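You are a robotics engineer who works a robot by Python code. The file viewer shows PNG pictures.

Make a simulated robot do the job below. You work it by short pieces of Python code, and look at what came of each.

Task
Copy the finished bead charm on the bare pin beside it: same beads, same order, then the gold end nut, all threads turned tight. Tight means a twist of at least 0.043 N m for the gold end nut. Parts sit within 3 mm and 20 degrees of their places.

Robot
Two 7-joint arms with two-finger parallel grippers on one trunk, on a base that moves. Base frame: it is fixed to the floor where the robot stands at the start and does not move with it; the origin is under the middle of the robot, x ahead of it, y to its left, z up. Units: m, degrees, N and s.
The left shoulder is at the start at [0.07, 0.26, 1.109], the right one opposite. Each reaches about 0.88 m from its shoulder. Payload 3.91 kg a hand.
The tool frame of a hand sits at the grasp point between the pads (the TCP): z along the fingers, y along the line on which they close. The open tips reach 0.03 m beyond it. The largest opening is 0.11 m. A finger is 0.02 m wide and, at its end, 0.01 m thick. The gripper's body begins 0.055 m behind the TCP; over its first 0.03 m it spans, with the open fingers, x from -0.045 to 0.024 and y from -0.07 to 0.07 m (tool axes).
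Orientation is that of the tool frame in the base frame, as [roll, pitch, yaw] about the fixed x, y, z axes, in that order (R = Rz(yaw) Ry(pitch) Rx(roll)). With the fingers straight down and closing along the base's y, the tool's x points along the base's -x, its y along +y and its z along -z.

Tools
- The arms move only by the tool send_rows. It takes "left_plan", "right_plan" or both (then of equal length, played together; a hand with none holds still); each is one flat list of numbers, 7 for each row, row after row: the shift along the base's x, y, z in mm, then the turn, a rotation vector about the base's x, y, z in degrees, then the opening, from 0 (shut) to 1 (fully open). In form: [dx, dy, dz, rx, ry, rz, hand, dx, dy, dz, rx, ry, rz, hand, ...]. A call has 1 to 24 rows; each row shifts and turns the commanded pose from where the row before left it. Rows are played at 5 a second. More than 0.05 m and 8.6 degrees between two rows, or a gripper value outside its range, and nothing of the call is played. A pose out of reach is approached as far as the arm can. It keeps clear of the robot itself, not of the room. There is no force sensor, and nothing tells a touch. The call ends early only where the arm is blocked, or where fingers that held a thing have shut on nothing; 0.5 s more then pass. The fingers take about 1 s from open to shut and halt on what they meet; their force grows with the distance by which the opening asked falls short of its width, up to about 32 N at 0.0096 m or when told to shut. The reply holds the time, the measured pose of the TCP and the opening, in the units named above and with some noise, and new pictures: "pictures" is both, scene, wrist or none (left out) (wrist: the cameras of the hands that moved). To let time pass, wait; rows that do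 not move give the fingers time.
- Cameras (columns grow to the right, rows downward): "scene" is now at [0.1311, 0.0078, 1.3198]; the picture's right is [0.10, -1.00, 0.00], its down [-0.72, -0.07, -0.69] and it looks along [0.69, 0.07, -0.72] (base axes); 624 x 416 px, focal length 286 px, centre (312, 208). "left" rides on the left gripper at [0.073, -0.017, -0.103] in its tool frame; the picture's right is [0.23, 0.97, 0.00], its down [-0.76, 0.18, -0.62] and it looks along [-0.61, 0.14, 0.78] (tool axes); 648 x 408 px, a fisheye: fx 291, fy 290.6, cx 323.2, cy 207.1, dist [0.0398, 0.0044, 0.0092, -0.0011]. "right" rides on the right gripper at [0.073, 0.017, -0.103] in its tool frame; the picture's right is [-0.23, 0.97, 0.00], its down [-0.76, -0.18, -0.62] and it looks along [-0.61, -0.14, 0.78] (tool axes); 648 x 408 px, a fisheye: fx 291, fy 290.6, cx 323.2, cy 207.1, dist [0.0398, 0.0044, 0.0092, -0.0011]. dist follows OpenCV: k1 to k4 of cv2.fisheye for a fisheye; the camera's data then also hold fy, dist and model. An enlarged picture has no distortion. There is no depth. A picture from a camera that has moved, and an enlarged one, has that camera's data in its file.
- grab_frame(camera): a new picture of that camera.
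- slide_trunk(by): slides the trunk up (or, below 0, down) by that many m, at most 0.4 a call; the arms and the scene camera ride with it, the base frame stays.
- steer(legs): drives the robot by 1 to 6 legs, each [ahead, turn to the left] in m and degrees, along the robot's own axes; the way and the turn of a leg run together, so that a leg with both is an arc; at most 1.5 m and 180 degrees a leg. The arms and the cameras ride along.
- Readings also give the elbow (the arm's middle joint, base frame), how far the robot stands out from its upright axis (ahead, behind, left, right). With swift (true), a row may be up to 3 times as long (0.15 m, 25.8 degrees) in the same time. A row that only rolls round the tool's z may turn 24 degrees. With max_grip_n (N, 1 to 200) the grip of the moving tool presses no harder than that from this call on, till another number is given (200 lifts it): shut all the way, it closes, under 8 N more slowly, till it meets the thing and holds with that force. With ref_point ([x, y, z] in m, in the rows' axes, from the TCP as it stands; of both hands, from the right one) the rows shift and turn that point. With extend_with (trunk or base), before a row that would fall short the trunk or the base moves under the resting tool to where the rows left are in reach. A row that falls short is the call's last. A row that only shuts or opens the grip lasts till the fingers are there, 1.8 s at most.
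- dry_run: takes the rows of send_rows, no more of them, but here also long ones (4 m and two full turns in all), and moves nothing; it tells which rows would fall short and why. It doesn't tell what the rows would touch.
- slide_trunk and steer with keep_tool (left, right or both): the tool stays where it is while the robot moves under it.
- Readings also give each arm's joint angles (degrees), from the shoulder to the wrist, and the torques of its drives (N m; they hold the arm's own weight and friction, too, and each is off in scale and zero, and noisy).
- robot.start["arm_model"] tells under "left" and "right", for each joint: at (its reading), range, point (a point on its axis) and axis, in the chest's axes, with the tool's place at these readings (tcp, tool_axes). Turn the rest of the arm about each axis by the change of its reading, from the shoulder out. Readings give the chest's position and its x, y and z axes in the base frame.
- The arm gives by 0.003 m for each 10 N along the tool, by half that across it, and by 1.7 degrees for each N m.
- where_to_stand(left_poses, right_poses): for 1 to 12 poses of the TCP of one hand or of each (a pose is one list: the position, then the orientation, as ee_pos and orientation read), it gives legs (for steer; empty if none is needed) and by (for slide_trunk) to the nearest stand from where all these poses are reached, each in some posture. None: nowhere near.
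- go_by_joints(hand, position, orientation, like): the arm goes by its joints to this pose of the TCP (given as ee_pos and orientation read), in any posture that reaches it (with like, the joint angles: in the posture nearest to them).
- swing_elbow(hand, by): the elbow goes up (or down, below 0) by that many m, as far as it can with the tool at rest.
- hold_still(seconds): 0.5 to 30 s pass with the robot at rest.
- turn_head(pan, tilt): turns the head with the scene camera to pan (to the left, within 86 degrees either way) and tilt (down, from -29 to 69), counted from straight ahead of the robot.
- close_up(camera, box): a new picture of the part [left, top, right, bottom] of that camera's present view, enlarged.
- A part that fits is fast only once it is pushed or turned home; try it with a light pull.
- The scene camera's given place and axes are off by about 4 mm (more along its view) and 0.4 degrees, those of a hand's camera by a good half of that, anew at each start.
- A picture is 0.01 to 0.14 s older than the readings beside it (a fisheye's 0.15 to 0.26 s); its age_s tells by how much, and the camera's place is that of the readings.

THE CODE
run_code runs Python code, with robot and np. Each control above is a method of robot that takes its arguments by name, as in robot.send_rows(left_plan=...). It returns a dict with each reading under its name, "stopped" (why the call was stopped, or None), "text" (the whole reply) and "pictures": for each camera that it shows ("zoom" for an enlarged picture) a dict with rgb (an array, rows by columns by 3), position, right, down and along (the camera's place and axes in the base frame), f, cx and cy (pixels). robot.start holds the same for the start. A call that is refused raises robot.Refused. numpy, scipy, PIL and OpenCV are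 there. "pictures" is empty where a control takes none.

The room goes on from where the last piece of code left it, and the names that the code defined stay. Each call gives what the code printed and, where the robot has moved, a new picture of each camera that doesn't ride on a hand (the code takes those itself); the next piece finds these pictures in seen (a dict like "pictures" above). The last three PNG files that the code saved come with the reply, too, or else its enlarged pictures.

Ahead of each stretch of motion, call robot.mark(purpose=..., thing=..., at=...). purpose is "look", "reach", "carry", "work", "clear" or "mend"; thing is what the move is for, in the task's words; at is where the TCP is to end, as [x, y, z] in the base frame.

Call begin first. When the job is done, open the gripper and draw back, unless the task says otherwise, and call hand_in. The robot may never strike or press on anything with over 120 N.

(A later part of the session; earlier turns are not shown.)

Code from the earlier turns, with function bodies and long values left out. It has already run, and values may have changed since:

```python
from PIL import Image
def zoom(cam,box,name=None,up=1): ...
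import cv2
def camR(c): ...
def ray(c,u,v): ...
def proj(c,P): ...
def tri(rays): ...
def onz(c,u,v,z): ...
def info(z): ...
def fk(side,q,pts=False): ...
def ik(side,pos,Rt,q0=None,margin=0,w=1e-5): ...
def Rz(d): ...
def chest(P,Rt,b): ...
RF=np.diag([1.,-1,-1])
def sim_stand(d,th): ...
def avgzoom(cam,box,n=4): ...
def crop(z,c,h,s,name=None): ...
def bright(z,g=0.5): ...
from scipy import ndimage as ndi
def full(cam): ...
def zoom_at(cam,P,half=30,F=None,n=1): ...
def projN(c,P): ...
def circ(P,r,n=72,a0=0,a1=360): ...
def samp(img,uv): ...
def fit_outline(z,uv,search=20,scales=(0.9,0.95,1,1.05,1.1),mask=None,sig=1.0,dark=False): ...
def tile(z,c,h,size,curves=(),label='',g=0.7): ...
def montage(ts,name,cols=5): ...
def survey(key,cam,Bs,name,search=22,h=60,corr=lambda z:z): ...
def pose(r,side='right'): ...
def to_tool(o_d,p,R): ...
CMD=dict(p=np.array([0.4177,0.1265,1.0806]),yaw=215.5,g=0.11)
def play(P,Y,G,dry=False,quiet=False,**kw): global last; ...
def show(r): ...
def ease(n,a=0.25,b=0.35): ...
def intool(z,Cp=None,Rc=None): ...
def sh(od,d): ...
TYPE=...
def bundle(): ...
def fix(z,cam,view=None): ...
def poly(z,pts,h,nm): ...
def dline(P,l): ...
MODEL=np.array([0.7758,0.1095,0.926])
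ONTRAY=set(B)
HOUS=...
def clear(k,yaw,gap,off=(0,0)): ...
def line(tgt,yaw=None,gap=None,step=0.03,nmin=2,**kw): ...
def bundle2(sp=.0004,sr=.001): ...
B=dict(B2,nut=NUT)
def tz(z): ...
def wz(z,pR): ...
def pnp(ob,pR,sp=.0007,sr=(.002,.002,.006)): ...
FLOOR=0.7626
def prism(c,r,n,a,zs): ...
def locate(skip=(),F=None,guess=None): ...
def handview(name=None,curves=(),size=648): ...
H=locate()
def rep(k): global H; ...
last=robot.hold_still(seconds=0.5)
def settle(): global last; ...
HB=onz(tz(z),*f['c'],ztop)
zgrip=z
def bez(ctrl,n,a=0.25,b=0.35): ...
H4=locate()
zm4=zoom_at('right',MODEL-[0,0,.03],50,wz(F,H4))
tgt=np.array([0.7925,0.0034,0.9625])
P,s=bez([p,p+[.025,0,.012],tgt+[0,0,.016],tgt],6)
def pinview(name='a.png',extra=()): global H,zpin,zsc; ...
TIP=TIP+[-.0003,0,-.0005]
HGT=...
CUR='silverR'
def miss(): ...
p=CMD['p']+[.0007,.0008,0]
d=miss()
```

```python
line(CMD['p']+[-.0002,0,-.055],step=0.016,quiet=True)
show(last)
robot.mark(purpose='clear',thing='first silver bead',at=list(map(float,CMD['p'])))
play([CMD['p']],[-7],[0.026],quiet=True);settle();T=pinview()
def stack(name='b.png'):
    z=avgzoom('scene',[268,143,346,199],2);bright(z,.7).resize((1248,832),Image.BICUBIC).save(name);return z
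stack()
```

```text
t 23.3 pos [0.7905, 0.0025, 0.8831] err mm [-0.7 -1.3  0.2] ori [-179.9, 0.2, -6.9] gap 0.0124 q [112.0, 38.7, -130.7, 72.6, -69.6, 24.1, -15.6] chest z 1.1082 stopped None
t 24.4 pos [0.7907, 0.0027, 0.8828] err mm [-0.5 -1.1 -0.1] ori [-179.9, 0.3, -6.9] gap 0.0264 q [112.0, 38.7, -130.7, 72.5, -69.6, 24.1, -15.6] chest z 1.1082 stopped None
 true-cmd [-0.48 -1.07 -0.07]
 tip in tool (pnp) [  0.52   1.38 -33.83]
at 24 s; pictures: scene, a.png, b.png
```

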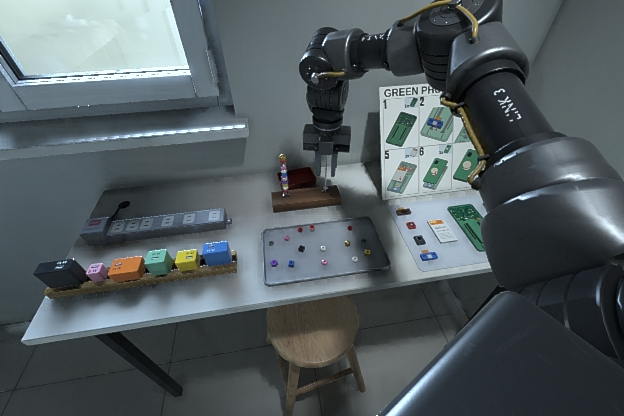

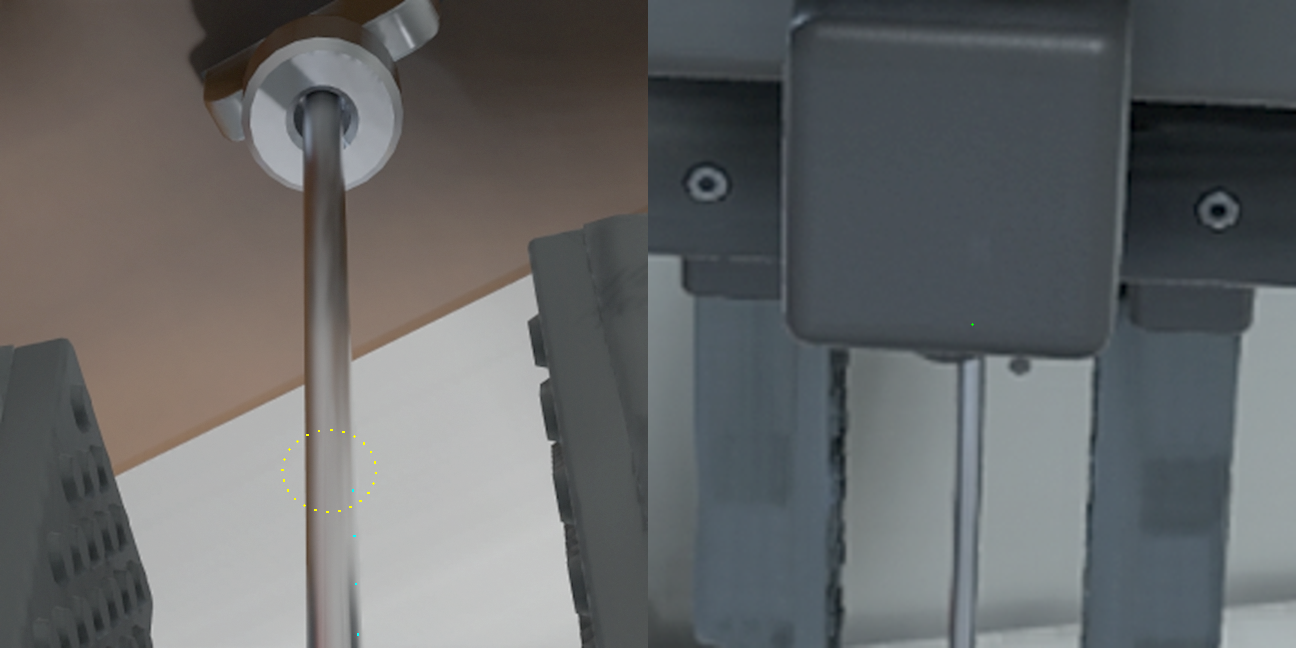

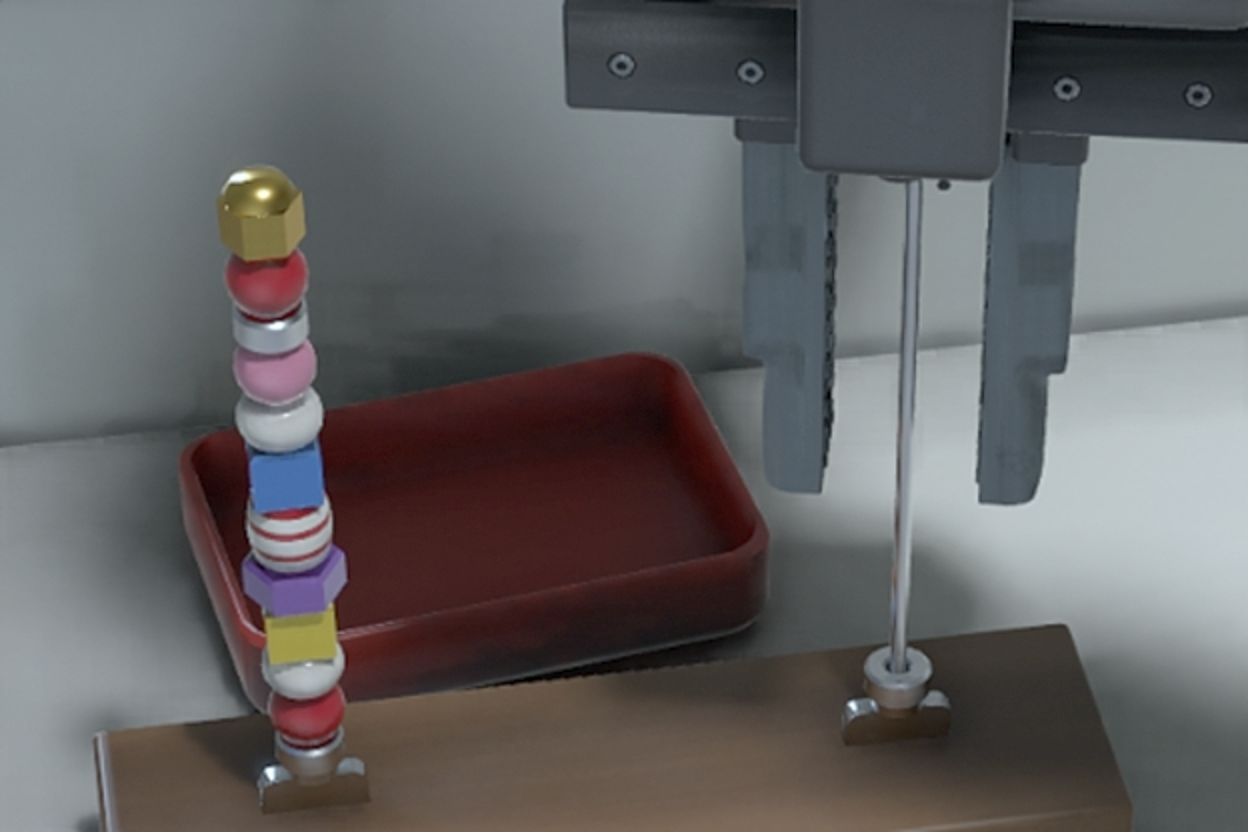

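```python
ONTRAY.discard('silverR');STACK=[('silverR',.006)];COL=np.array([0.7914,0.0013,0.7992])
BOXES=[((-.045,.026),(-.07,.07),(-.085,-.055)),((-.047,.034),(-.075,.075),(-.22,-.085))]
def boxd(Q,b):
    b=np.array(b);return np.linalg.norm(np.maximum(0,np.maximum(b[:,0]-Q,Q-b[:,1])),axis=1)
def check(P,Y,G):
    top=COL[2]+sum(h for _,h in STACK)
    zs=np.arange(.79,.9171,.003)
    O=np.array([[TIP[0],TIP[1],z,.009 if z<top-.006 else .0017] for z in zs]+[[MODEL[0],MODEL[1],z,.009] for z in zs])
    P=np.vstack([CMD['p'],P]);Y=np.r_[CMD['yaw'],Y];G=np.r_[G[0],G];m=dict(finger=9,body=9,cam=9,stand=9)
    for t in np.arange(0,len(P)-1+.01,.2):
        I=lambda a:np.interp(t,np.arange(len(P)),a);p=np.array([I(P[:,j]) for j in range(3)]);R=Rz(I(Y))@RF;g=max(I(G),.012)
        Q=(O[:,:3]-p)@R
        m['finger']=min(m['finger'],*[(boxd(Q,((-.01,.01),sorted((s*g/2,s*(g/2+.015))),(-.055,.03)))-O[:,3]).min() for s in(-1,1)])
        m['body']=min(m['body'],*[(boxd(Q,b)-O[:,3]).min() for b in BOXES])
        m['cam']=min(m['cam'],(np.linalg.norm(Q[:,None]-HOUS[None],axis=2).min(1)-O[:,3]).min())
        Fg=np.array([[x,y*(g/2+.011),.031] for x in(-.01,.01) for y in(-1,1)])@R.T+p
        m['stand']=min(m['stand'],boxd((Fg-[0.7709,-0.0419,0])@Rz(8.6),((0,.056),(0,.19),(.75,.789))).min())
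    print(' clearances mm',{k:round(float(v)*1000) for k,v in m.items()});return min(m.values())
ZG=0.7941
def reach(k,thing,yaw,gap,off=(0,0),hover=0.0,go=True):
    global CUR
    CUR=k;p=CMD['p'].copy();tgt=np.r_[B[k][:2]+off+[.0003,.0007],ZG+hover];back=-Rz(CMD['yaw'])[:,0]
    ctrl=[p,p+back*.06+[0,0,.004],p+back*.09+[0,0,.004],np.r_[tgt[:2],max(p[2],.88)],np.r_[tgt[:2],tgt[2]+.05],tgt]
    L=np.linalg.norm(np.diff(bez(ctrl,40)[0],axis=0),axis=1).sum()
    n=int(max(np.ceil(1.5*L/.03),abs(yaw-CMD['yaw'])/7+7));P,s=bez(ctrl,n,.25,.42)
    Y=np.interp(np.arange(n),[2,n-4],[CMD['yaw'],yaw]);G=[CMD['g']]*4+[gap]*(n-4)
    ok=check(P,Y,G)>.004;print((P[-4:]-tgt)*1000)
    if ok and go and 'every row' in play(P,Y,G,dry=True):
        robot.mark(purpose='reach',thing=thing,at=[float(tgt[0]),float(tgt[1]),ZG])
        play(P,Y,G,quiet=True);settle();look_tray()
def look_tray(name='a.png'):
    rep(CUR);z,t=handview(curves=[(circ(B[CUR],.0022,24)-H[0])@H[1]])
    zs=zoom_at('scene',B[CUR],26);montage([t,tile(zs,proj(fix(zs,'scene'),B[CUR]),130,648)],name)
reach('redR','first red bead',-7,0.026)
```

```text
clearances mm {'finger': 9, 'body': 20, 'cam': 65, 'stand': 63}
[[ 0.3866  0.914  27.0986]
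 [ 0.0322  0.0795 12.0579]
 [ 0.0005  0.0013  3.0146]
 [ 0.      0.      0.    ]]
11 rows: every row is in reach
t 27.5 pos [0.6727, -0.0582, 0.7947] err mm [-1.2 -1.9  0.6] ori [-179.9, 0.3, -6.9] gap 0.0264 q [104.6, 55.9, -124.2, 106.7, -66.7, 1.7, 1.0] chest z 1.1121 stopped None
 pnp dp [ 0.63 -0.68 -0.97] dr [-0.02  0.   -0.07] res [0.01 0.05 0.09]
[ 0.6733 -0.0589  0.7937] true-cmd [-0.57 -2.62 -0.37] bead in tool [ 0.13 -1.92 19.6 ]
at 27 s; pictures: scene, a.png
```

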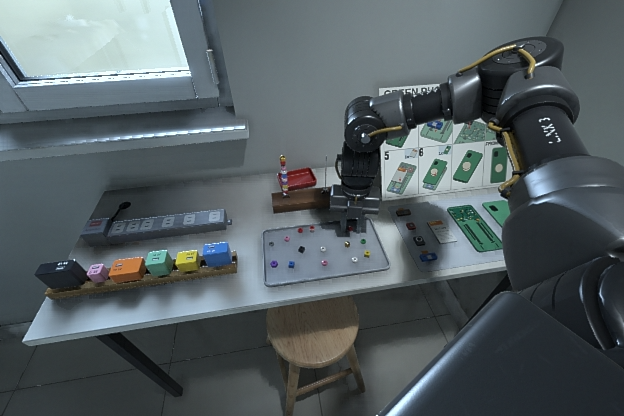

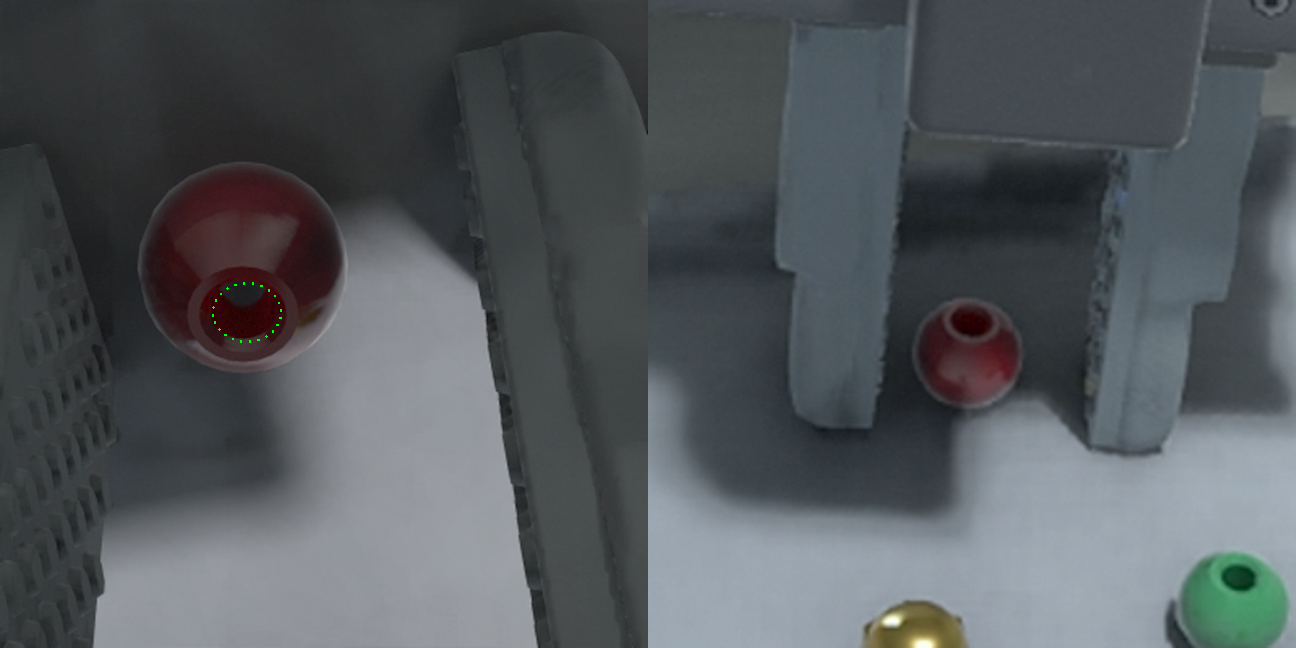

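```python
def grip(force=7,gain=1.0,dz=0.0,extra=(0,0)):
    d=B[CUR]-(H[0]+H[1]@[0,0,.025]);p=CMD['p']+np.r_[gain*d[:2]+extra,dz]
    play([p,p,p],[CMD['yaw']]*3,[CMD['g'],0,0],max_grip_n=force,quiet=True);settle();held(True)
def outline_pts(k,top):
    """surface points of the held bead in the tool frame (upright)"""
    h=HGT[k];t=TYPE.get(k,6)
    if t==0: prof=[(.0057,0),(.0062,.0005),(.0062,h-.0005),(.0057,h)]
    elif t==1: prof=[(np.sqrt(.00697**2-(z-.006)**2),z) for z in np.linspace(0,h,15)]
    elif t==2: prof=[(.0075-.0017*((z-.007)/.007)**2,z) for z in np.linspace(0,h,15)]
    elif t==4: prof=[(.0032+np.sqrt(max(0,.0045**2-(z-.0045)**2)),z) for z in np.linspace(0,h,21)]
    if t in(0,1,2,4): return np.vstack([circ(top+[0,0,z],r,48) for r,z in prof])
    n,r,a,c={3:(4,.0084,45,.0005),5:(6,.009,0,.0005),6:(6,.00714,0,0)}[t]
    return np.vstack(prism(top,r,n,a,[top[2]+c,top[2]+h-c]))
def hull(uv,n=60):
    h=cv2.convexHull(uv.astype(np.float32))[:,0].astype(float);h=np.vstack([h,h[:1]]);L=np.r_[0,np.cumsum(np.linalg.norm(np.diff(h,axis=0),axis=1))]
    s=np.linspace(0,L[-1],n,endpoint=False);return np.c_[np.interp(s,L,h[:,0]),np.interp(s,L,h[:,1])]
def held(new=False,name='a.png'):
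    global H,HB,zgrip
    if new:
        H=locate(skip=(CUR,));HB=np.array([0,0,(H[1].T@(np.r_[B[CUR][:2],FLOOR+HGT[CUR]]-H[0]))[2]])
        print(' true-cmd',((H[0]-CMD['p'])*1000).round(2),'old place in tool',(H[1].T@(B[CUR]-H[0])*1000).round(2))
    z,t=handview();zgrip=z
    if CUR.startswith('silver'): f=fit_outline(z,projN(tz(z),circ(HB,.0028,48)),36,scales=(1.,));HB=onz(tz(z),*f['c'],HB[2])
    else: f=fit_outline(z,projN(tz(z),circ(HB+[0,0,.0005],.0022,48)),36,scales=(1.,),dark=True);HB=onz(tz(z),*f['c'],HB[2]+.0005)-[0,0,.0005]
    o=hull(projN(tz(z),outline_pts(CUR,HB)));g=fit_outline(z,o,12,scales=(1.,))
    print(' top centre in tool',(HB*1000).round(2),'score',round(f['score'],2),'outline shift px',g['off'].round(1))
    zs=zoom_at('scene',H[0]+H[1]@HB,26)
    montage([tile(z,(275,290),200,648,[f['uv'][::2],o]),tile(zs,proj(fix(zs,'scene'),H[0]+H[1]@HB),80,648)],name)
grip(dz=.0004)
```

```text
t 29.4 pos [0.6746, -0.0549, 0.7953] err mm [ 0.3 -0.5  0.8] ori [180.0, 0.3, -6.9] gap 0.014 q [104.5, 55.5, -124.0, 106.3, -66.8, 2.0, 1.1] chest z 1.1121 stopped None
 pnp dp [-0.56 -1.31 -0.38] dr [-0.06  0.02 -0.12] res [0.03 0.02 0.07 0.09]
 true-cmd [-0.25 -1.82  0.42] old place in tool [-0.24  0.78 20.79]
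 top centre in tool [-2.02 -0.21 20.32] score 1.07 outline shift px [-14.3 -11.8]
at 29 s; pictures: scene, a.png
```

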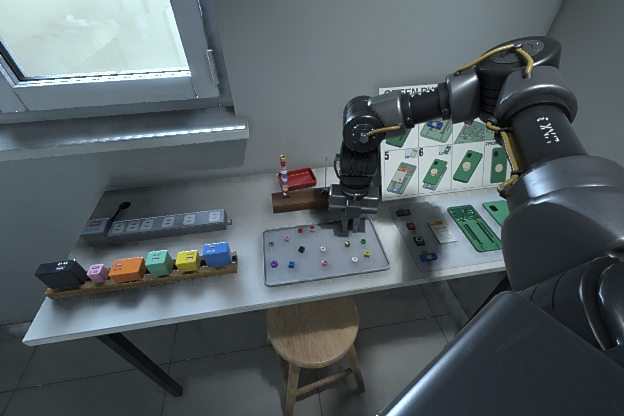

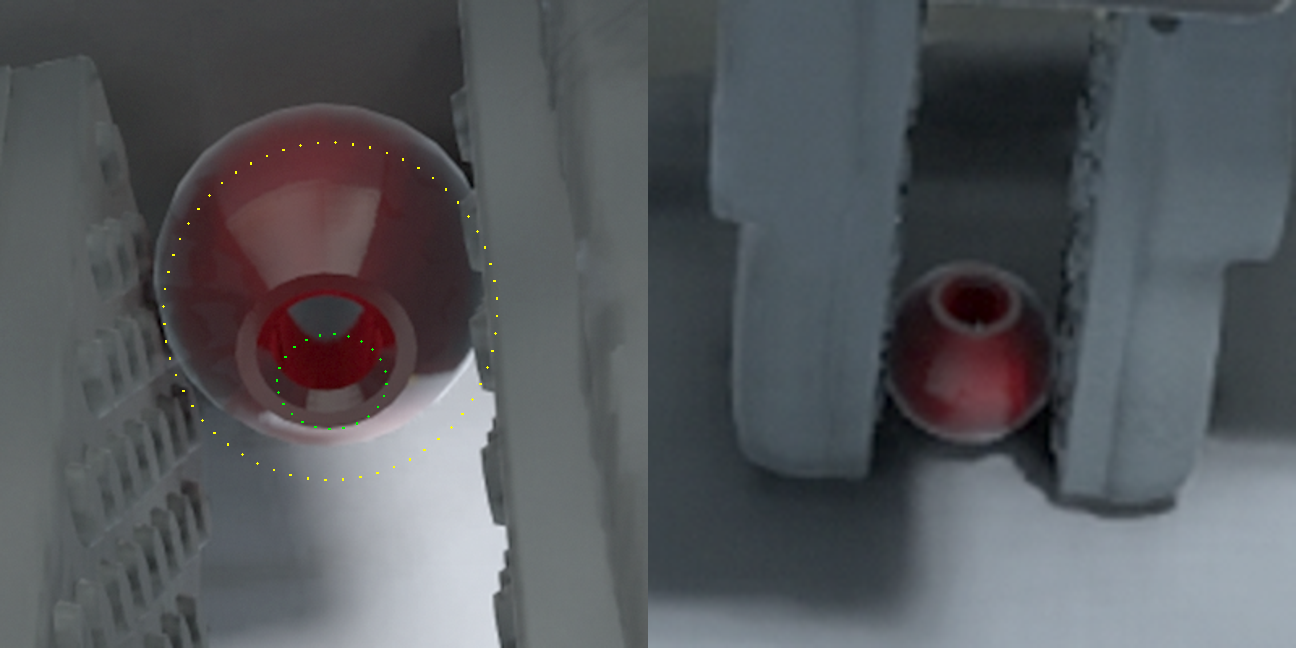

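```python
def held(new=False,name='a.png'):
    global H,HB,zgrip
    if new:
        H=locate(skip=(CUR,));HB=H[1].T@(np.r_[B[CUR][:2],FLOOR+HGT[CUR]]-H[0])
        print(' true-cmd',((H[0]-CMD['p'])*1000).round(2),'old top in tool',(HB*1000).round(2));HB[1]=0
    z,t=handview();zgrip=z;Z=tz(z);mid=HB+[0,0,HGT[CUR]/2]
    g=fit_outline(z,hull(projN(Z,outline_pts(CUR,HB))),16,scales=(1.,))
    HB=onz(Z,*(proj(Z,mid)+g['off']),mid[2])-[0,0,HGT[CUR]/2]
    f=fit_outline(z,projN(Z,circ(HB,.0028,48)),5,scales=(1.,))
    print(' top centre in tool',(HB*1000).round(2),'outline shift',g['off'].round(1),'score',round(g['score'],2),'hole shift px',f['off'].round(1))
    if name:
        zs=zoom_at('scene',H[0]+H[1]@HB,26)
        montage([tile(z,(275,290),200,648,[f['uv'][::2]-f['off'],g['uv']]),tile(zs,proj(fix(zs,'scene'),H[0]+H[1]@HB),80,648)],name)
held(True)
```

```text
pnp dp [-0.56 -1.3  -0.38] dr [-0.06  0.02 -0.12] res [0.03 0.02 0.07 0.09]
 true-cmd [-0.25 -1.82  0.42] old top in tool [-0.24  0.78 20.32]
 top centre in tool [-0.16 -0.15 20.32] outline shift [-2.5 -0.6] score 1.2 hole shift px [1.7 1.2]
at 29 s; pictures: a.png
```

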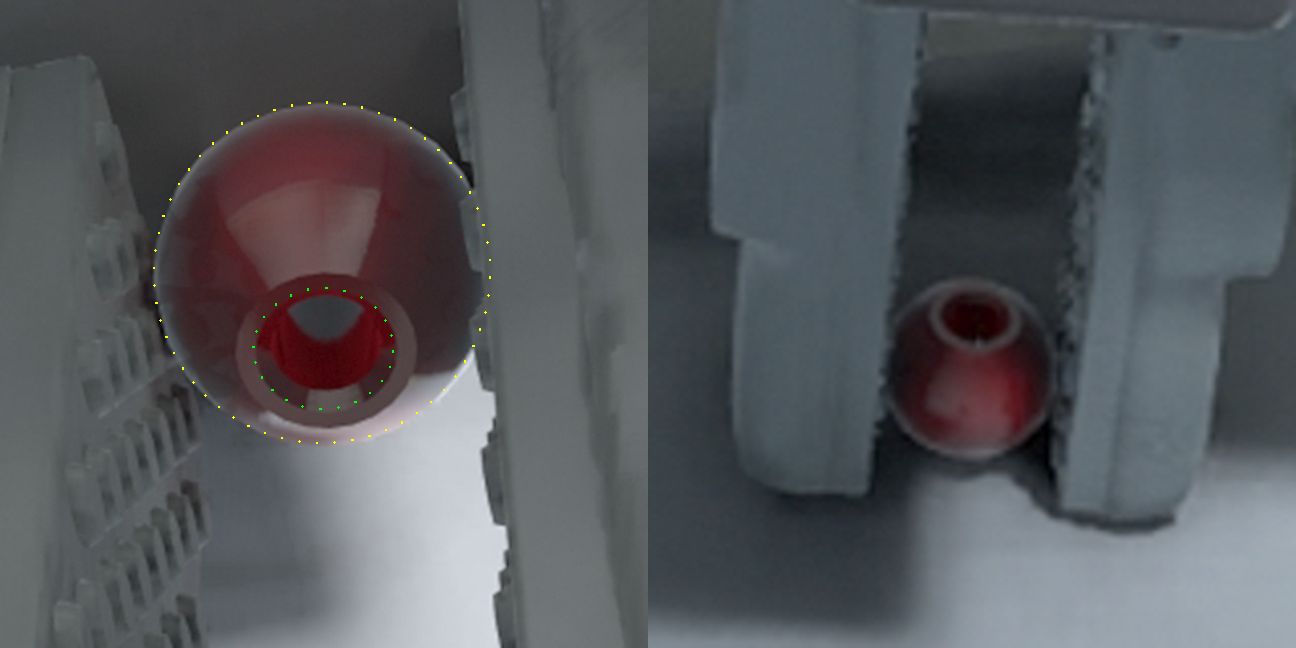

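```python
BIAS=np.array([-.0002,.0023,0.0]);YP=-7
def carry(thing,gapz=.014,name='a.png'):
    p=CMD['p'].copy();R=Rz(YP)@RF
    tgt=TIP-R@(HB+[0,0,HGT[CUR]])+[0,0,gapz]+BIAS
    ctrl=[p,p+[0,0,.07],np.r_[p[:2],.95],np.r_[(p[:2]+tgt[:2])/2,1.0],tgt+[0,0,.04],tgt+[0,0,.02],tgt]
    L=np.linalg.norm(np.diff(bez(ctrl,40)[0],axis=0),axis=1).sum()
    n=int(max(np.ceil(1.55*L/.032),abs(YP-CMD['yaw'])/7.5+8));P,s=bez(ctrl,n,.22,.5)
    i0=int(np.argmax(P[:,2]>.85));Y=np.interp(np.arange(n),[i0-1,n-4],[CMD['yaw'],YP]);G=[0]*n
    if check(P,Y,G)>.003 and 'every row' in play(P,Y,G,dry=True):
        robot.mark(purpose='carry',thing=thing,at=[float(TIP[0]),float(TIP[1]),float(zend())])
        play(P,Y,G,quiet=True);settle();held(False,None);pinview(name);miss()
def zend(): return max(0.883,COL[2]+sum(h for _,h in STACK)+HB[2]+HGT[CUR]+.0015)
carry('first red bead')
Image.fromarray(full('right')['rgb']).resize((1296,816),Image.LANCZOS).save('b.png')
```

```text
clearances mm {'finger': 16, 'body': 73, 'cam': 79, 'stand': 83}
14 rows: every row is in reach
t 33.2 pos [0.7905, 0.0032, 0.9617] err mm [-0.7 -0.1 -1.2] ori [-180.0, 0.0, -6.9] gap 0.014 q [120.3, 36.5, -132.5, 70.5, -76.1, 30.2, -19.0] chest z 1.1093 stopped None
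 top centre in tool [-0.24 -0.14 20.32] outline shift [0.5 1. ] score 1.57 hole shift px [1.4 1.8]
 pnp dp [ 0.37 -0.87  0.43] dr [-0.06  0.06 -0.03] res [0.09 0.05 0.12 0.03 0.05]
 true-cmd [-0.29 -0.98 -0.81]
 tip in tool (pnp) [ 0.53  1.05 45.51]
 tip - bead bottom (world, mm) [  0.61  -1.28 -13.19]
at 33 s; pictures: scene, a.png, b.png
```

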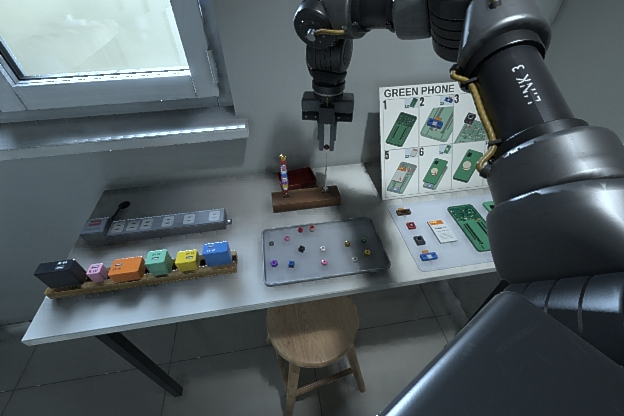

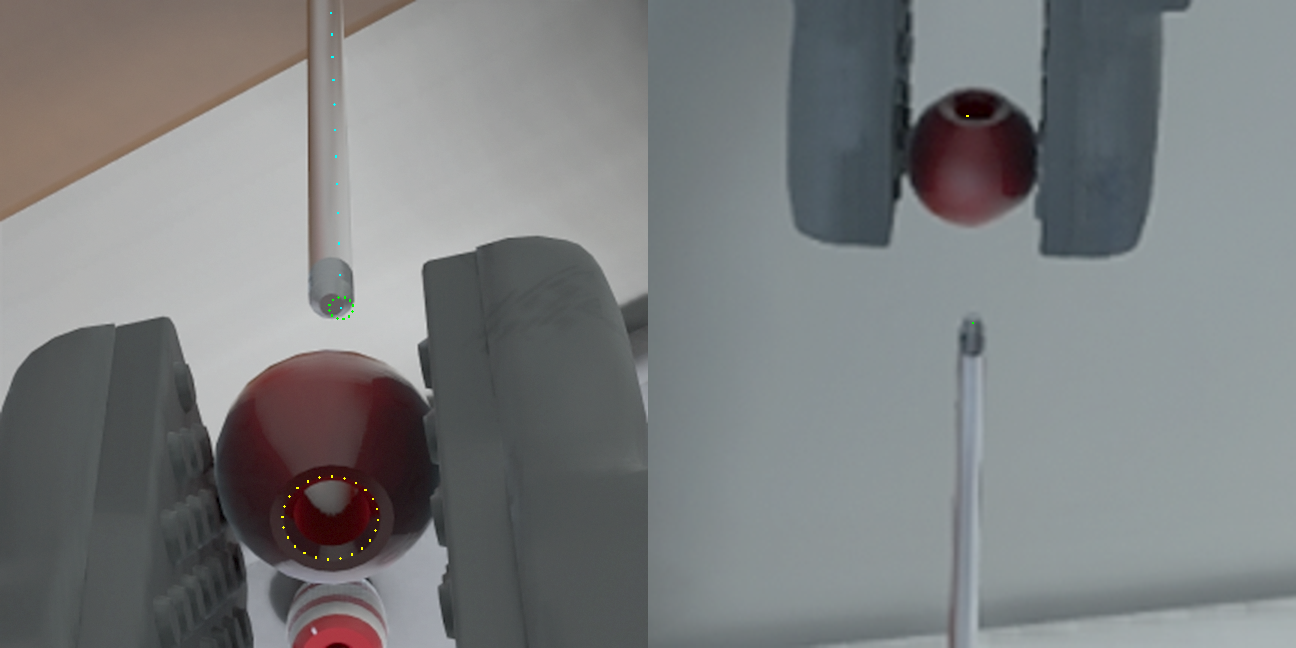

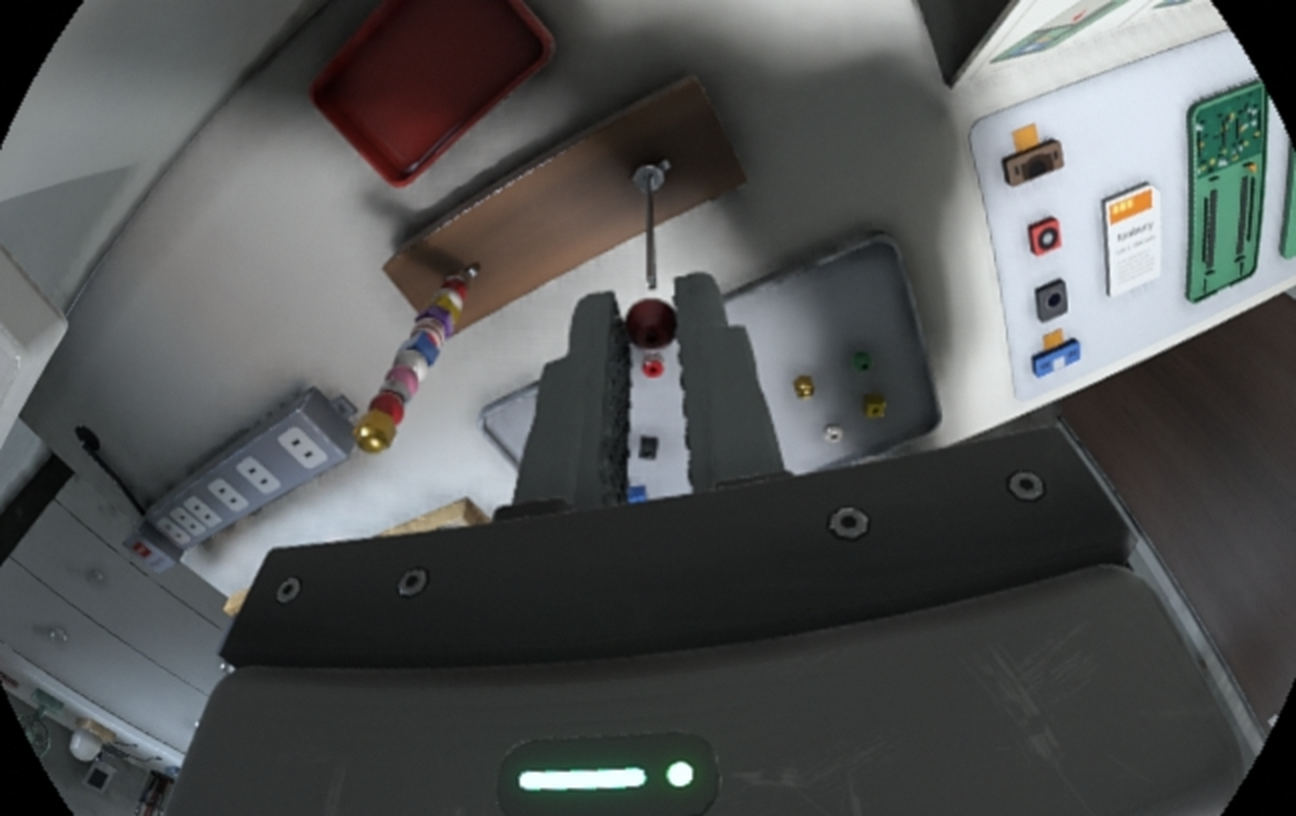

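```python
F=full('right');Fw=wz(F,H)
LM={}
def ortho(zw,P,half,res):
    n=int(half/res);g=np.arange(-n,n+1)*res;X,Y_=np.meshgrid(g,g)
    uv=projN(zw,np.c_[P[0]+X.ravel(),P[1]+Y_.ravel(),np.full(X.size,P[2])])
    im=samp(np.log(zw['rgb'].astype(float)+12),uv).reshape(2*n+1,2*n+1,3)
    gm=np.sqrt(sum(ndi.gaussian_gradient_magnitude(im[...,c],1.3)**2 for c in range(3)));return np.sqrt(gm).astype(np.float32)
for nm,u,v,h,half in (('sBR',694,77,.7885,.007),('sFR',746,181,.7885,.007),('sBL',385,269,.7885,.007),('mnut',376,430,.918,.009),('pred',1044,236,.769,.013),('pblk',1051,300,.769,.014),('pbrn',1032,160,.768,.016),('tab',343,404,.765,.012),('dish',402,182,.78,.01)):
    P=onz(Fw,u/2,v/2,h);z=zoom_at('right',P,34,Fw);res=np.linalg.norm(P-Fw['position'])/1800
    LM[nm]=(P,half,res,ortho(wz(z,H),P,half,res))
def locate_pin(pR=None,thr=.6):
    pR=pR or pose(last);F=full('right');ob=[];sc={}
    for nm,(P,half,res,tm) in LM.items():
        z=zoom_at('right',P,34,wz(F,pR))
        if z is None: continue
        im=ortho(wz(z,pR),P,half+.004,res);c=cv2.matchTemplate(im,tm,cv2.TM_CCOEFF_NORMED);j,i=np.unravel_index(c.argmax(),c.shape);sc[nm]=round(float(c.max()),2)
        if c.max()<thr or min(i,j)==0 or max(i,j)==len(c)-1: continue
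        sub=lambda a,b,d:.5*(a-d)/(a-2*b+d);m=(len(c)-1)/2
        d=np.array([i+sub(*c[j,i-1:i+2])-m,j+sub(*c[j-1:j+2,i])-m,0])*res
        ob.append((P,z,proj(wz(z,pR),P+d)))
    print(' ncc',list(sc.values()));return pnp(ob,pR,sp=.002) if len(ob)>=3 else pR
def tip_direct(uvh,uv_tip,uv_top):
    """pixels as in the saved montage: tip in the hand view, tip and bead top in the scene view"""
    s=fix(zsc,'scene');c=np.round(proj(s,TIP));px=lambda q:((np.array(q,float)-[648,0])/3+c-108)
    top=H[0]+H[1]@HB;dp=proj(s,top)-px(uv_top)
    Pn,e=tri([ray(wz(zpin,H),*uvh),ray(s,*(px(uv_tip)+dp))]);print(' tip',Pn,'change',((Pn-TIP)*1000).round(2),e);return Pn
Hn=locate_pin();print((Hn[0]-H[0])*1000);H=Hn
TIP=tip_direct((332,305),(972,317),(973,107));d=miss()
montage([Image.fromarray((255*t/t.max()).astype(np.uint8)).resize((200,200)).convert('RGB') for _,_,_,t in LM.values()],'a.png')
```

```text
ncc [0.94, 0.97, 0.98, 0.99, 0.98, 0.96, 0.99, 0.97, 0.99]
 pnp dp [ 0.36 -0.9   0.44] dr [-0.05  0.05 -0.03] res [0.02 0.05 0.05 0.04 0.03 0.05 0.02 0.01 0.06]
[-0.0024 -0.0329  0.0096]
 tip [0.7914 0.0018 0.9161] change [ 0.22  0.59 -0.49] [np.float64(0.04), np.float64(0.04)]
 tip - bead bottom (world, mm) [  0.82  -0.66 -13.69]
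at 33 s; pictures: a.png
```

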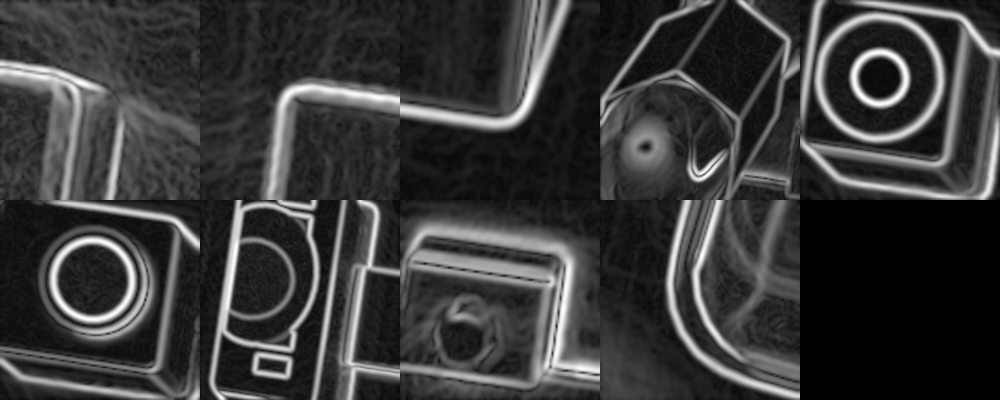

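```python
def pinview(name='a.png',extra=()):
    global H,zpin,zsc
    H=locate_pin();print(' true-cmd',((H[0]-CMD['p'])*1000).round(2))
    T=H[1].T@(TIP-H[0])
    zpin=avgzoom('right',[290,112,360,182],1)
    sh_=[(np.r_[TIP[:2],TIP[2]-d]-H[0])@H[1] for d in np.arange(0,.06,.005)]
    t1=tile(zpin,(324,324),324,648,[projN(tz(zpin),circ(T,.0008,12)),projN(tz(zpin),circ(HB,.0028,24)),projN(tz(zpin),np.array(sh_))]+[projN(tz(zpin),c) for c in extra])
    zsc=zoom_at('scene',TIP,26,n=2);s=fix(zsc,'scene')
    t2=tile(zsc,proj(s,TIP),108,648,[proj(s,TIP),proj(s,H[0]+H[1]@HB)])
    montage([t1,t2],name);return T
line(CMD['p']+[.0008,-.0002,d[2]+.0015],nmin=3,quiet=True);settle();pinview();d=miss()
```

```text
t 34.5 pos [0.7919, 0.0021, 0.9499] err mm [-0.1 -1.  -0.9] ori [-180.0, 0.0, -6.9] gap 0.014 q [119.2, 37.0, -132.1, 71.1, -75.2, 29.1, -18.4] chest z 1.1093 stopped None
 ncc [0.93, 0.97, 0.98, 0.74, 0.97, 0.97, 0.98, 0.97, 0.97]
 pnp dp [-0.68 -0.74  0.64] dr [-0.01  0.1  -0.02] res [0.1  0.04 0.05 0.13 0.02 0.07 0.06 0.06 0.03]
 true-cmd [-0.73 -1.76 -0.22]
 tip - bead bottom (world, mm) [ 0.49  0.26 -2.09]
at 35 s; pictures: scene, a.png
```

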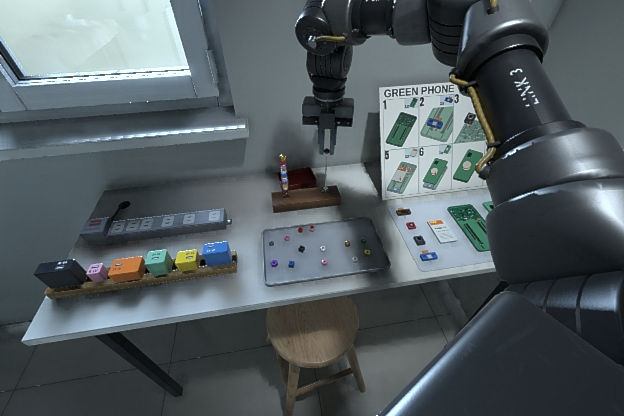

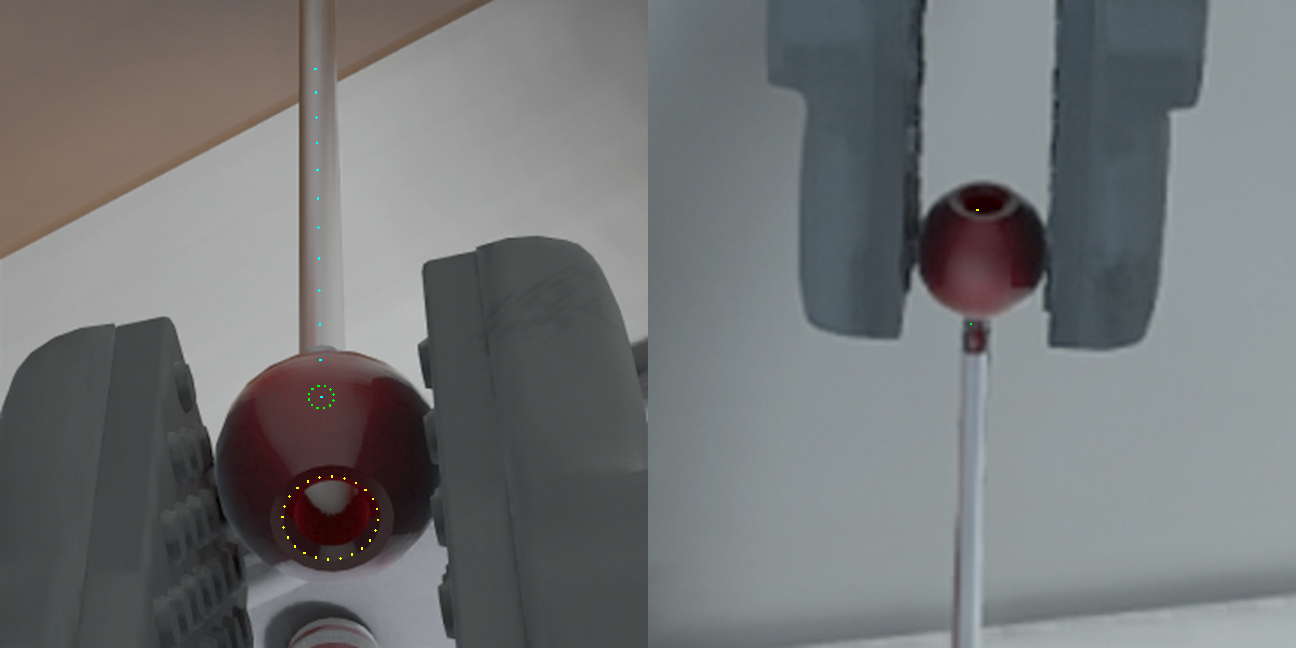

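```python
def thread(thing,yaw_end=None,gain=.8,open_to=.026,release=True):
    d=TIP-(H[0]+H[1]@(HB+[0,0,HGT[CUR]]));p=CMD['p']+np.r_[gain*d[:2],0];gz=-d[2];hb0=HB.copy()
    ds=[x for x in (gz-.0012,gz+.0003,gz+.002,gz+.0042) if p[2]-x>=zend()-.0006]
    play([p-[0,0,max(x,.0003)] for x in ds],[CMD['yaw']]*len(ds),[0]*len(ds),quiet=True);settle();held(False,None);pinview('a.png');d=miss()
    if np.linalg.norm(HB-hb0)>.0004 or np.linalg.norm(d[:2])>.0012: print('CHECK: shifted');return
    slide(thing,yaw_end,d,open_to,release)
def slide(thing,yaw_end,d,open_to=.026,release=True):
    if CMD['p'][2]-zend()>.0008: line(np.r_[CMD['p'][:2]+.5*d[:2],zend()],yaw=yaw_end,step=0.016,quiet=True)
    if not release: settle();return
    robot.mark(purpose='clear',thing=thing,at=list(map(float,CMD['p'])))
    play([CMD['p']],[CMD['yaw']],[open_to],quiet=True);settle();ONTRAY.discard(CUR);STACK.append((CUR,HGT[CUR]));stack()
thread('first red bead')
```

```text
t 36.3 pos [0.7905, 0.0031, 0.9448] err mm [-1.8 -0.2  0.3] ori [-180.0, 0.0, -6.9] gap 0.014 q [118.4, 37.1, -131.9, 71.2, -74.6, 28.6, -18.0] chest z 1.1093 stopped None
 top centre in tool [-0.22 -0.14 20.32] outline shift [-0.1 -0.2] score 1.47 hole shift px [1.2 0.4]
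 ncc [0.91, 0.96, 0.97, 0.69, 0.96, 0.96, 0.97, 0.95, 0.98]
 pnp dp [ 1.18 -0.96 -0.73] dr [-0.01  0.16 -0.03] res [0.17 0.1  0.08 0.27 0.09 0.06 0.06 0.04 0.08]
 true-cmd [-0.67 -1.19 -0.4 ]
 tip - bead bottom (world, mm) [ 0.05 -0.52  4.38]
t 39.0 pos [0.7916, 0.0023, 0.8844] err mm [-0.8 -0.8  1.4] ori [-179.9, 0.0, -6.9] gap 0.0258 q [111.9, 38.9, -130.4, 72.6, -69.6, 23.8, -15.6] chest z 1.1093 stopped None
at 39 s; pictures: scene, a.png, b.png
```

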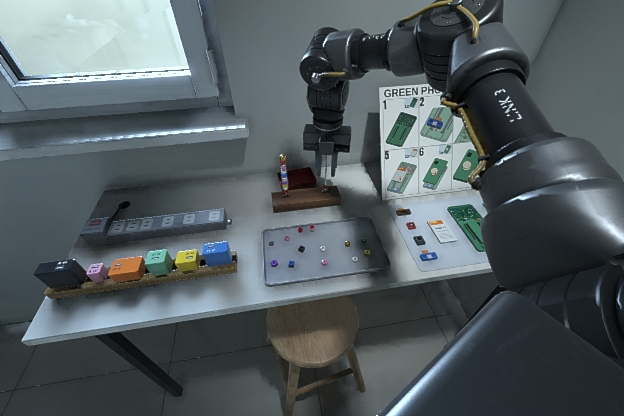

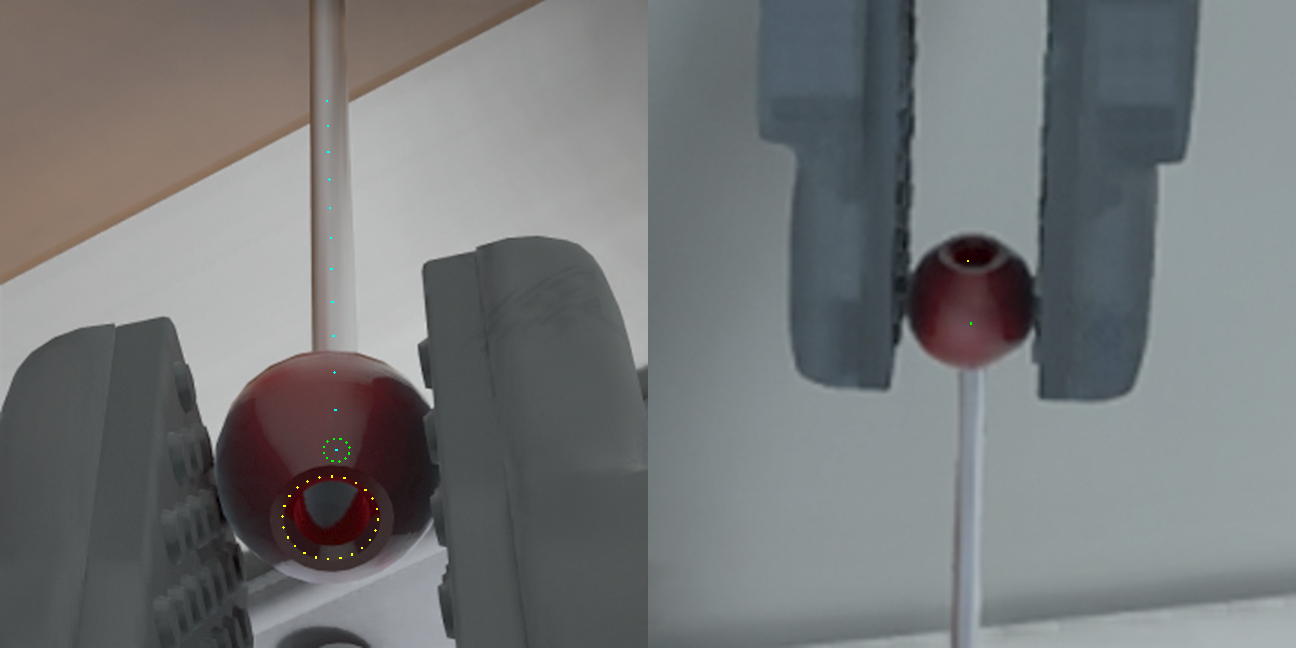

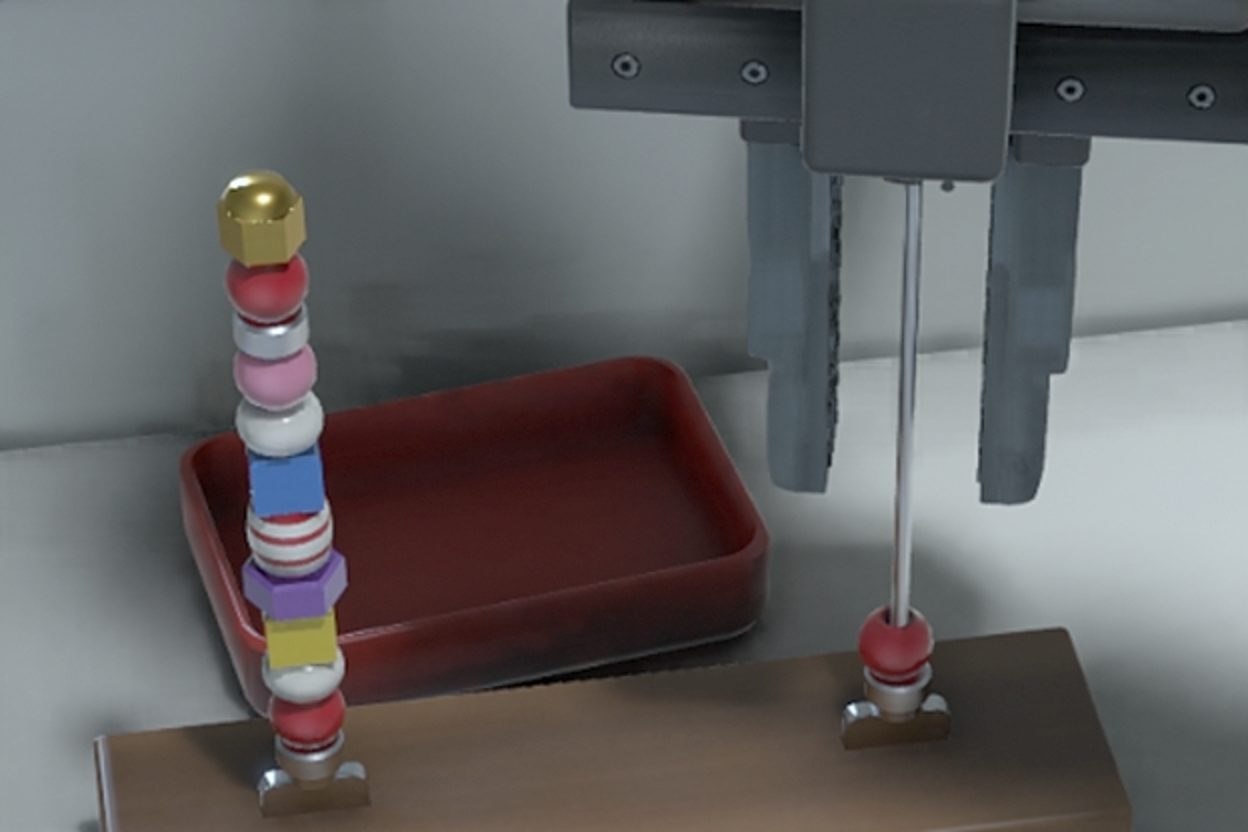

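```python
for y in (-25,-15,-7): clear('whiteB',y,0.026)
ONTRAY.discard('whiteB');clear('yellow',-16.8,0.026);ONTRAY.add('whiteB')
for y in (-35.2,24.8): clear('purple',y,0.026);clear('purple',y,0.023)
clear('blue',-8.6,.026);clear('whiteA',-7,.026)
for y in (12,15,18): clear('striped',y,.022,(-.001,-.0008))
# yaw of the model's cornered parts
w=wz(zm4,H4)
for nm,h,pp in (('nut',.9205,((204,429),(243,405),(303,428),(324,474))),('blue',.8718,((470,220),(525,283))),('purple',.8457,((511,169),(563,199),(578,247)))):
    Q=np.array([onz(w,u,v,h) for u,v in pp]);e=np.diff(Q,axis=0);print(nm,np.degrees(np.arctan2(e[:,1],e[:,0])).round(1),np.linalg.norm(e,axis=1))
```

```text
whiteB yaw -25 neighbour 8.9 yellow rims 103.4 184.9 pins [168. 235.]
whiteB yaw -15 neighbour 4.7 yellow rims 106.3 184.5 pins [147. 221.]
whiteB yaw -7 neighbour 1.9 yellow rims 109.0 184.8 pins [130. 207.]
yellow yaw -16.8 neighbour 18.7 green rims 94.3 217.2 pins [165. 243.]
purple yaw -35.2 neighbour 6.4 blue rims 81.3 -0.4 pins [130. 126.]
purple yaw -35.2 neighbour 7.6 blue rims 82.4 0.7 pins [130. 126.]
purple yaw 24.8 neighbour 6.6 blue rims 88.4 -1.9 pins [164.  67.]
purple yaw 24.8 neighbour 7.7 blue rims 88.9 -0.5 pins [164.  67.]
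blue yaw -8.6 neighbour 7.3 purple rims 98.2 37.4 pins [107.  95.]
whiteA yaw -7 neighbour 18.5 black rims 66.1 117.3 pins [ 59. 127.]
striped yaw 12 neighbour 2.3 redL rims 4.5 105.2 pins [18. 52.]
striped yaw 15 neighbour 2.0 redL rims 3.4 104.8 pins [25. 46.]
striped yaw 18 neighbour 1.7 redL rims 2.4 104.4 pins [31. 41.]
nut [ -82.5 -137.6  159. ] [0.0072 0.0068 0.0066]
blue [-172.1] [0.0111]
purple [-144.5  161.1] [0.0087 0.0082]
at 39 s; pictures: none, as the robot has not moved
```

```python
reach('whiteB','first white bead',-22,0.026,off=(0.0002,0.0015))
```

```text
clearances mm {'finger': 10, 'body': 20, 'cam': 66, 'stand': 63}
[[ 0.9436  0.5141 22.5857]
 [ 0.0822  0.0452 10.0578]
 [ 0.0013  0.0007  2.5147]
 [ 0.      0.      0.    ]]
14 rows: every row is in reach
t 42.7 pos [0.576, -0.056, 0.7939] err mm [-1.4 -0.6 -0.2] ori [180.0, 0.0, -22.1] gap 0.0258 q [105.3, 56.1, -124.5, 128.3, -67.6, -6.5, 36.0] chest z 1.1086 stopped None
 pnp dp [ 0.5  -0.64  0.27] dr [ 0.09  0.01 -0.16] res [0.01 0.08 0.02 0.05 0.13 0.03]
[ 0.5765 -0.0566  0.7942] true-cmd [-0.94 -1.19  0.07] bead in tool [ 0.8   0.8  23.02]
at 43 s; pictures: scene, a.png
```

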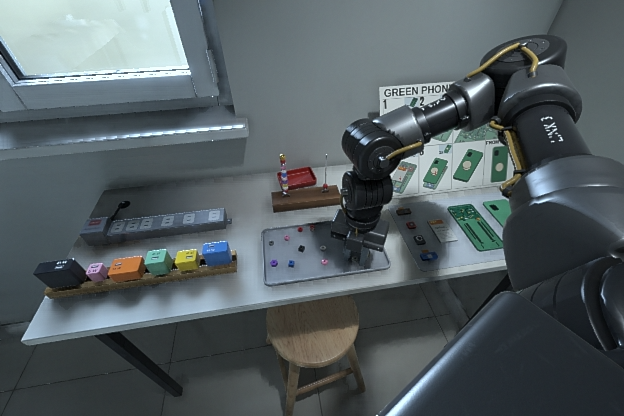

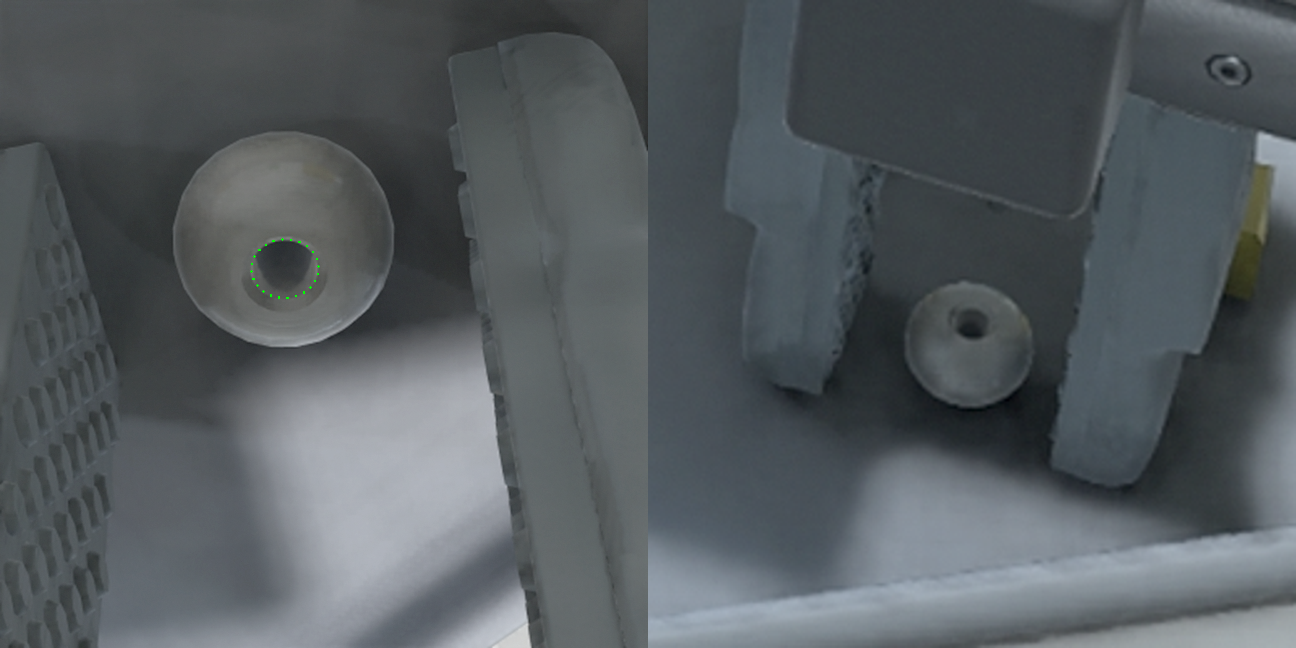

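```python
def grip(force=7,gain=0.8,dz=0.0,extra=(0,0)):
    d=B[CUR]-(H[0]+H[1]@[0,0,.025]);p=CMD['p']+np.r_[gain*d[:2]+extra,dz]
    play([p,p],[CMD['yaw']]*2,[0,0],max_grip_n=force,quiet=True);settle();held(True)
grip(dz=-.0003)
```

```text
t 44.8 pos [0.5776, -0.0566, 0.7953] err mm [-0.2 -0.3  1.5] ori [180.0, 0.0, -22.1] gap 0.0141 q [105.4, 56.4, -124.4, 128.3, -67.7, -6.4, 35.7] chest z 1.1086 stopped None
 pnp dp [-0.37 -0.94 -0.5 ] dr [ 0.05  0.06 -0.1 ] res [0.03 0.09 0.04 0.02 0.14 0.02]
 true-cmd [-0.56 -1.25  1.  ] old top in tool [-0.2   0.22 23.2 ]
 top centre in tool [-1.01 -0.31 23.2 ] outline shift [-1.8 11.2] score 1.1 hole shift px [-1.8 -0.2]
at 45 s; pictures: scene, a.png
```

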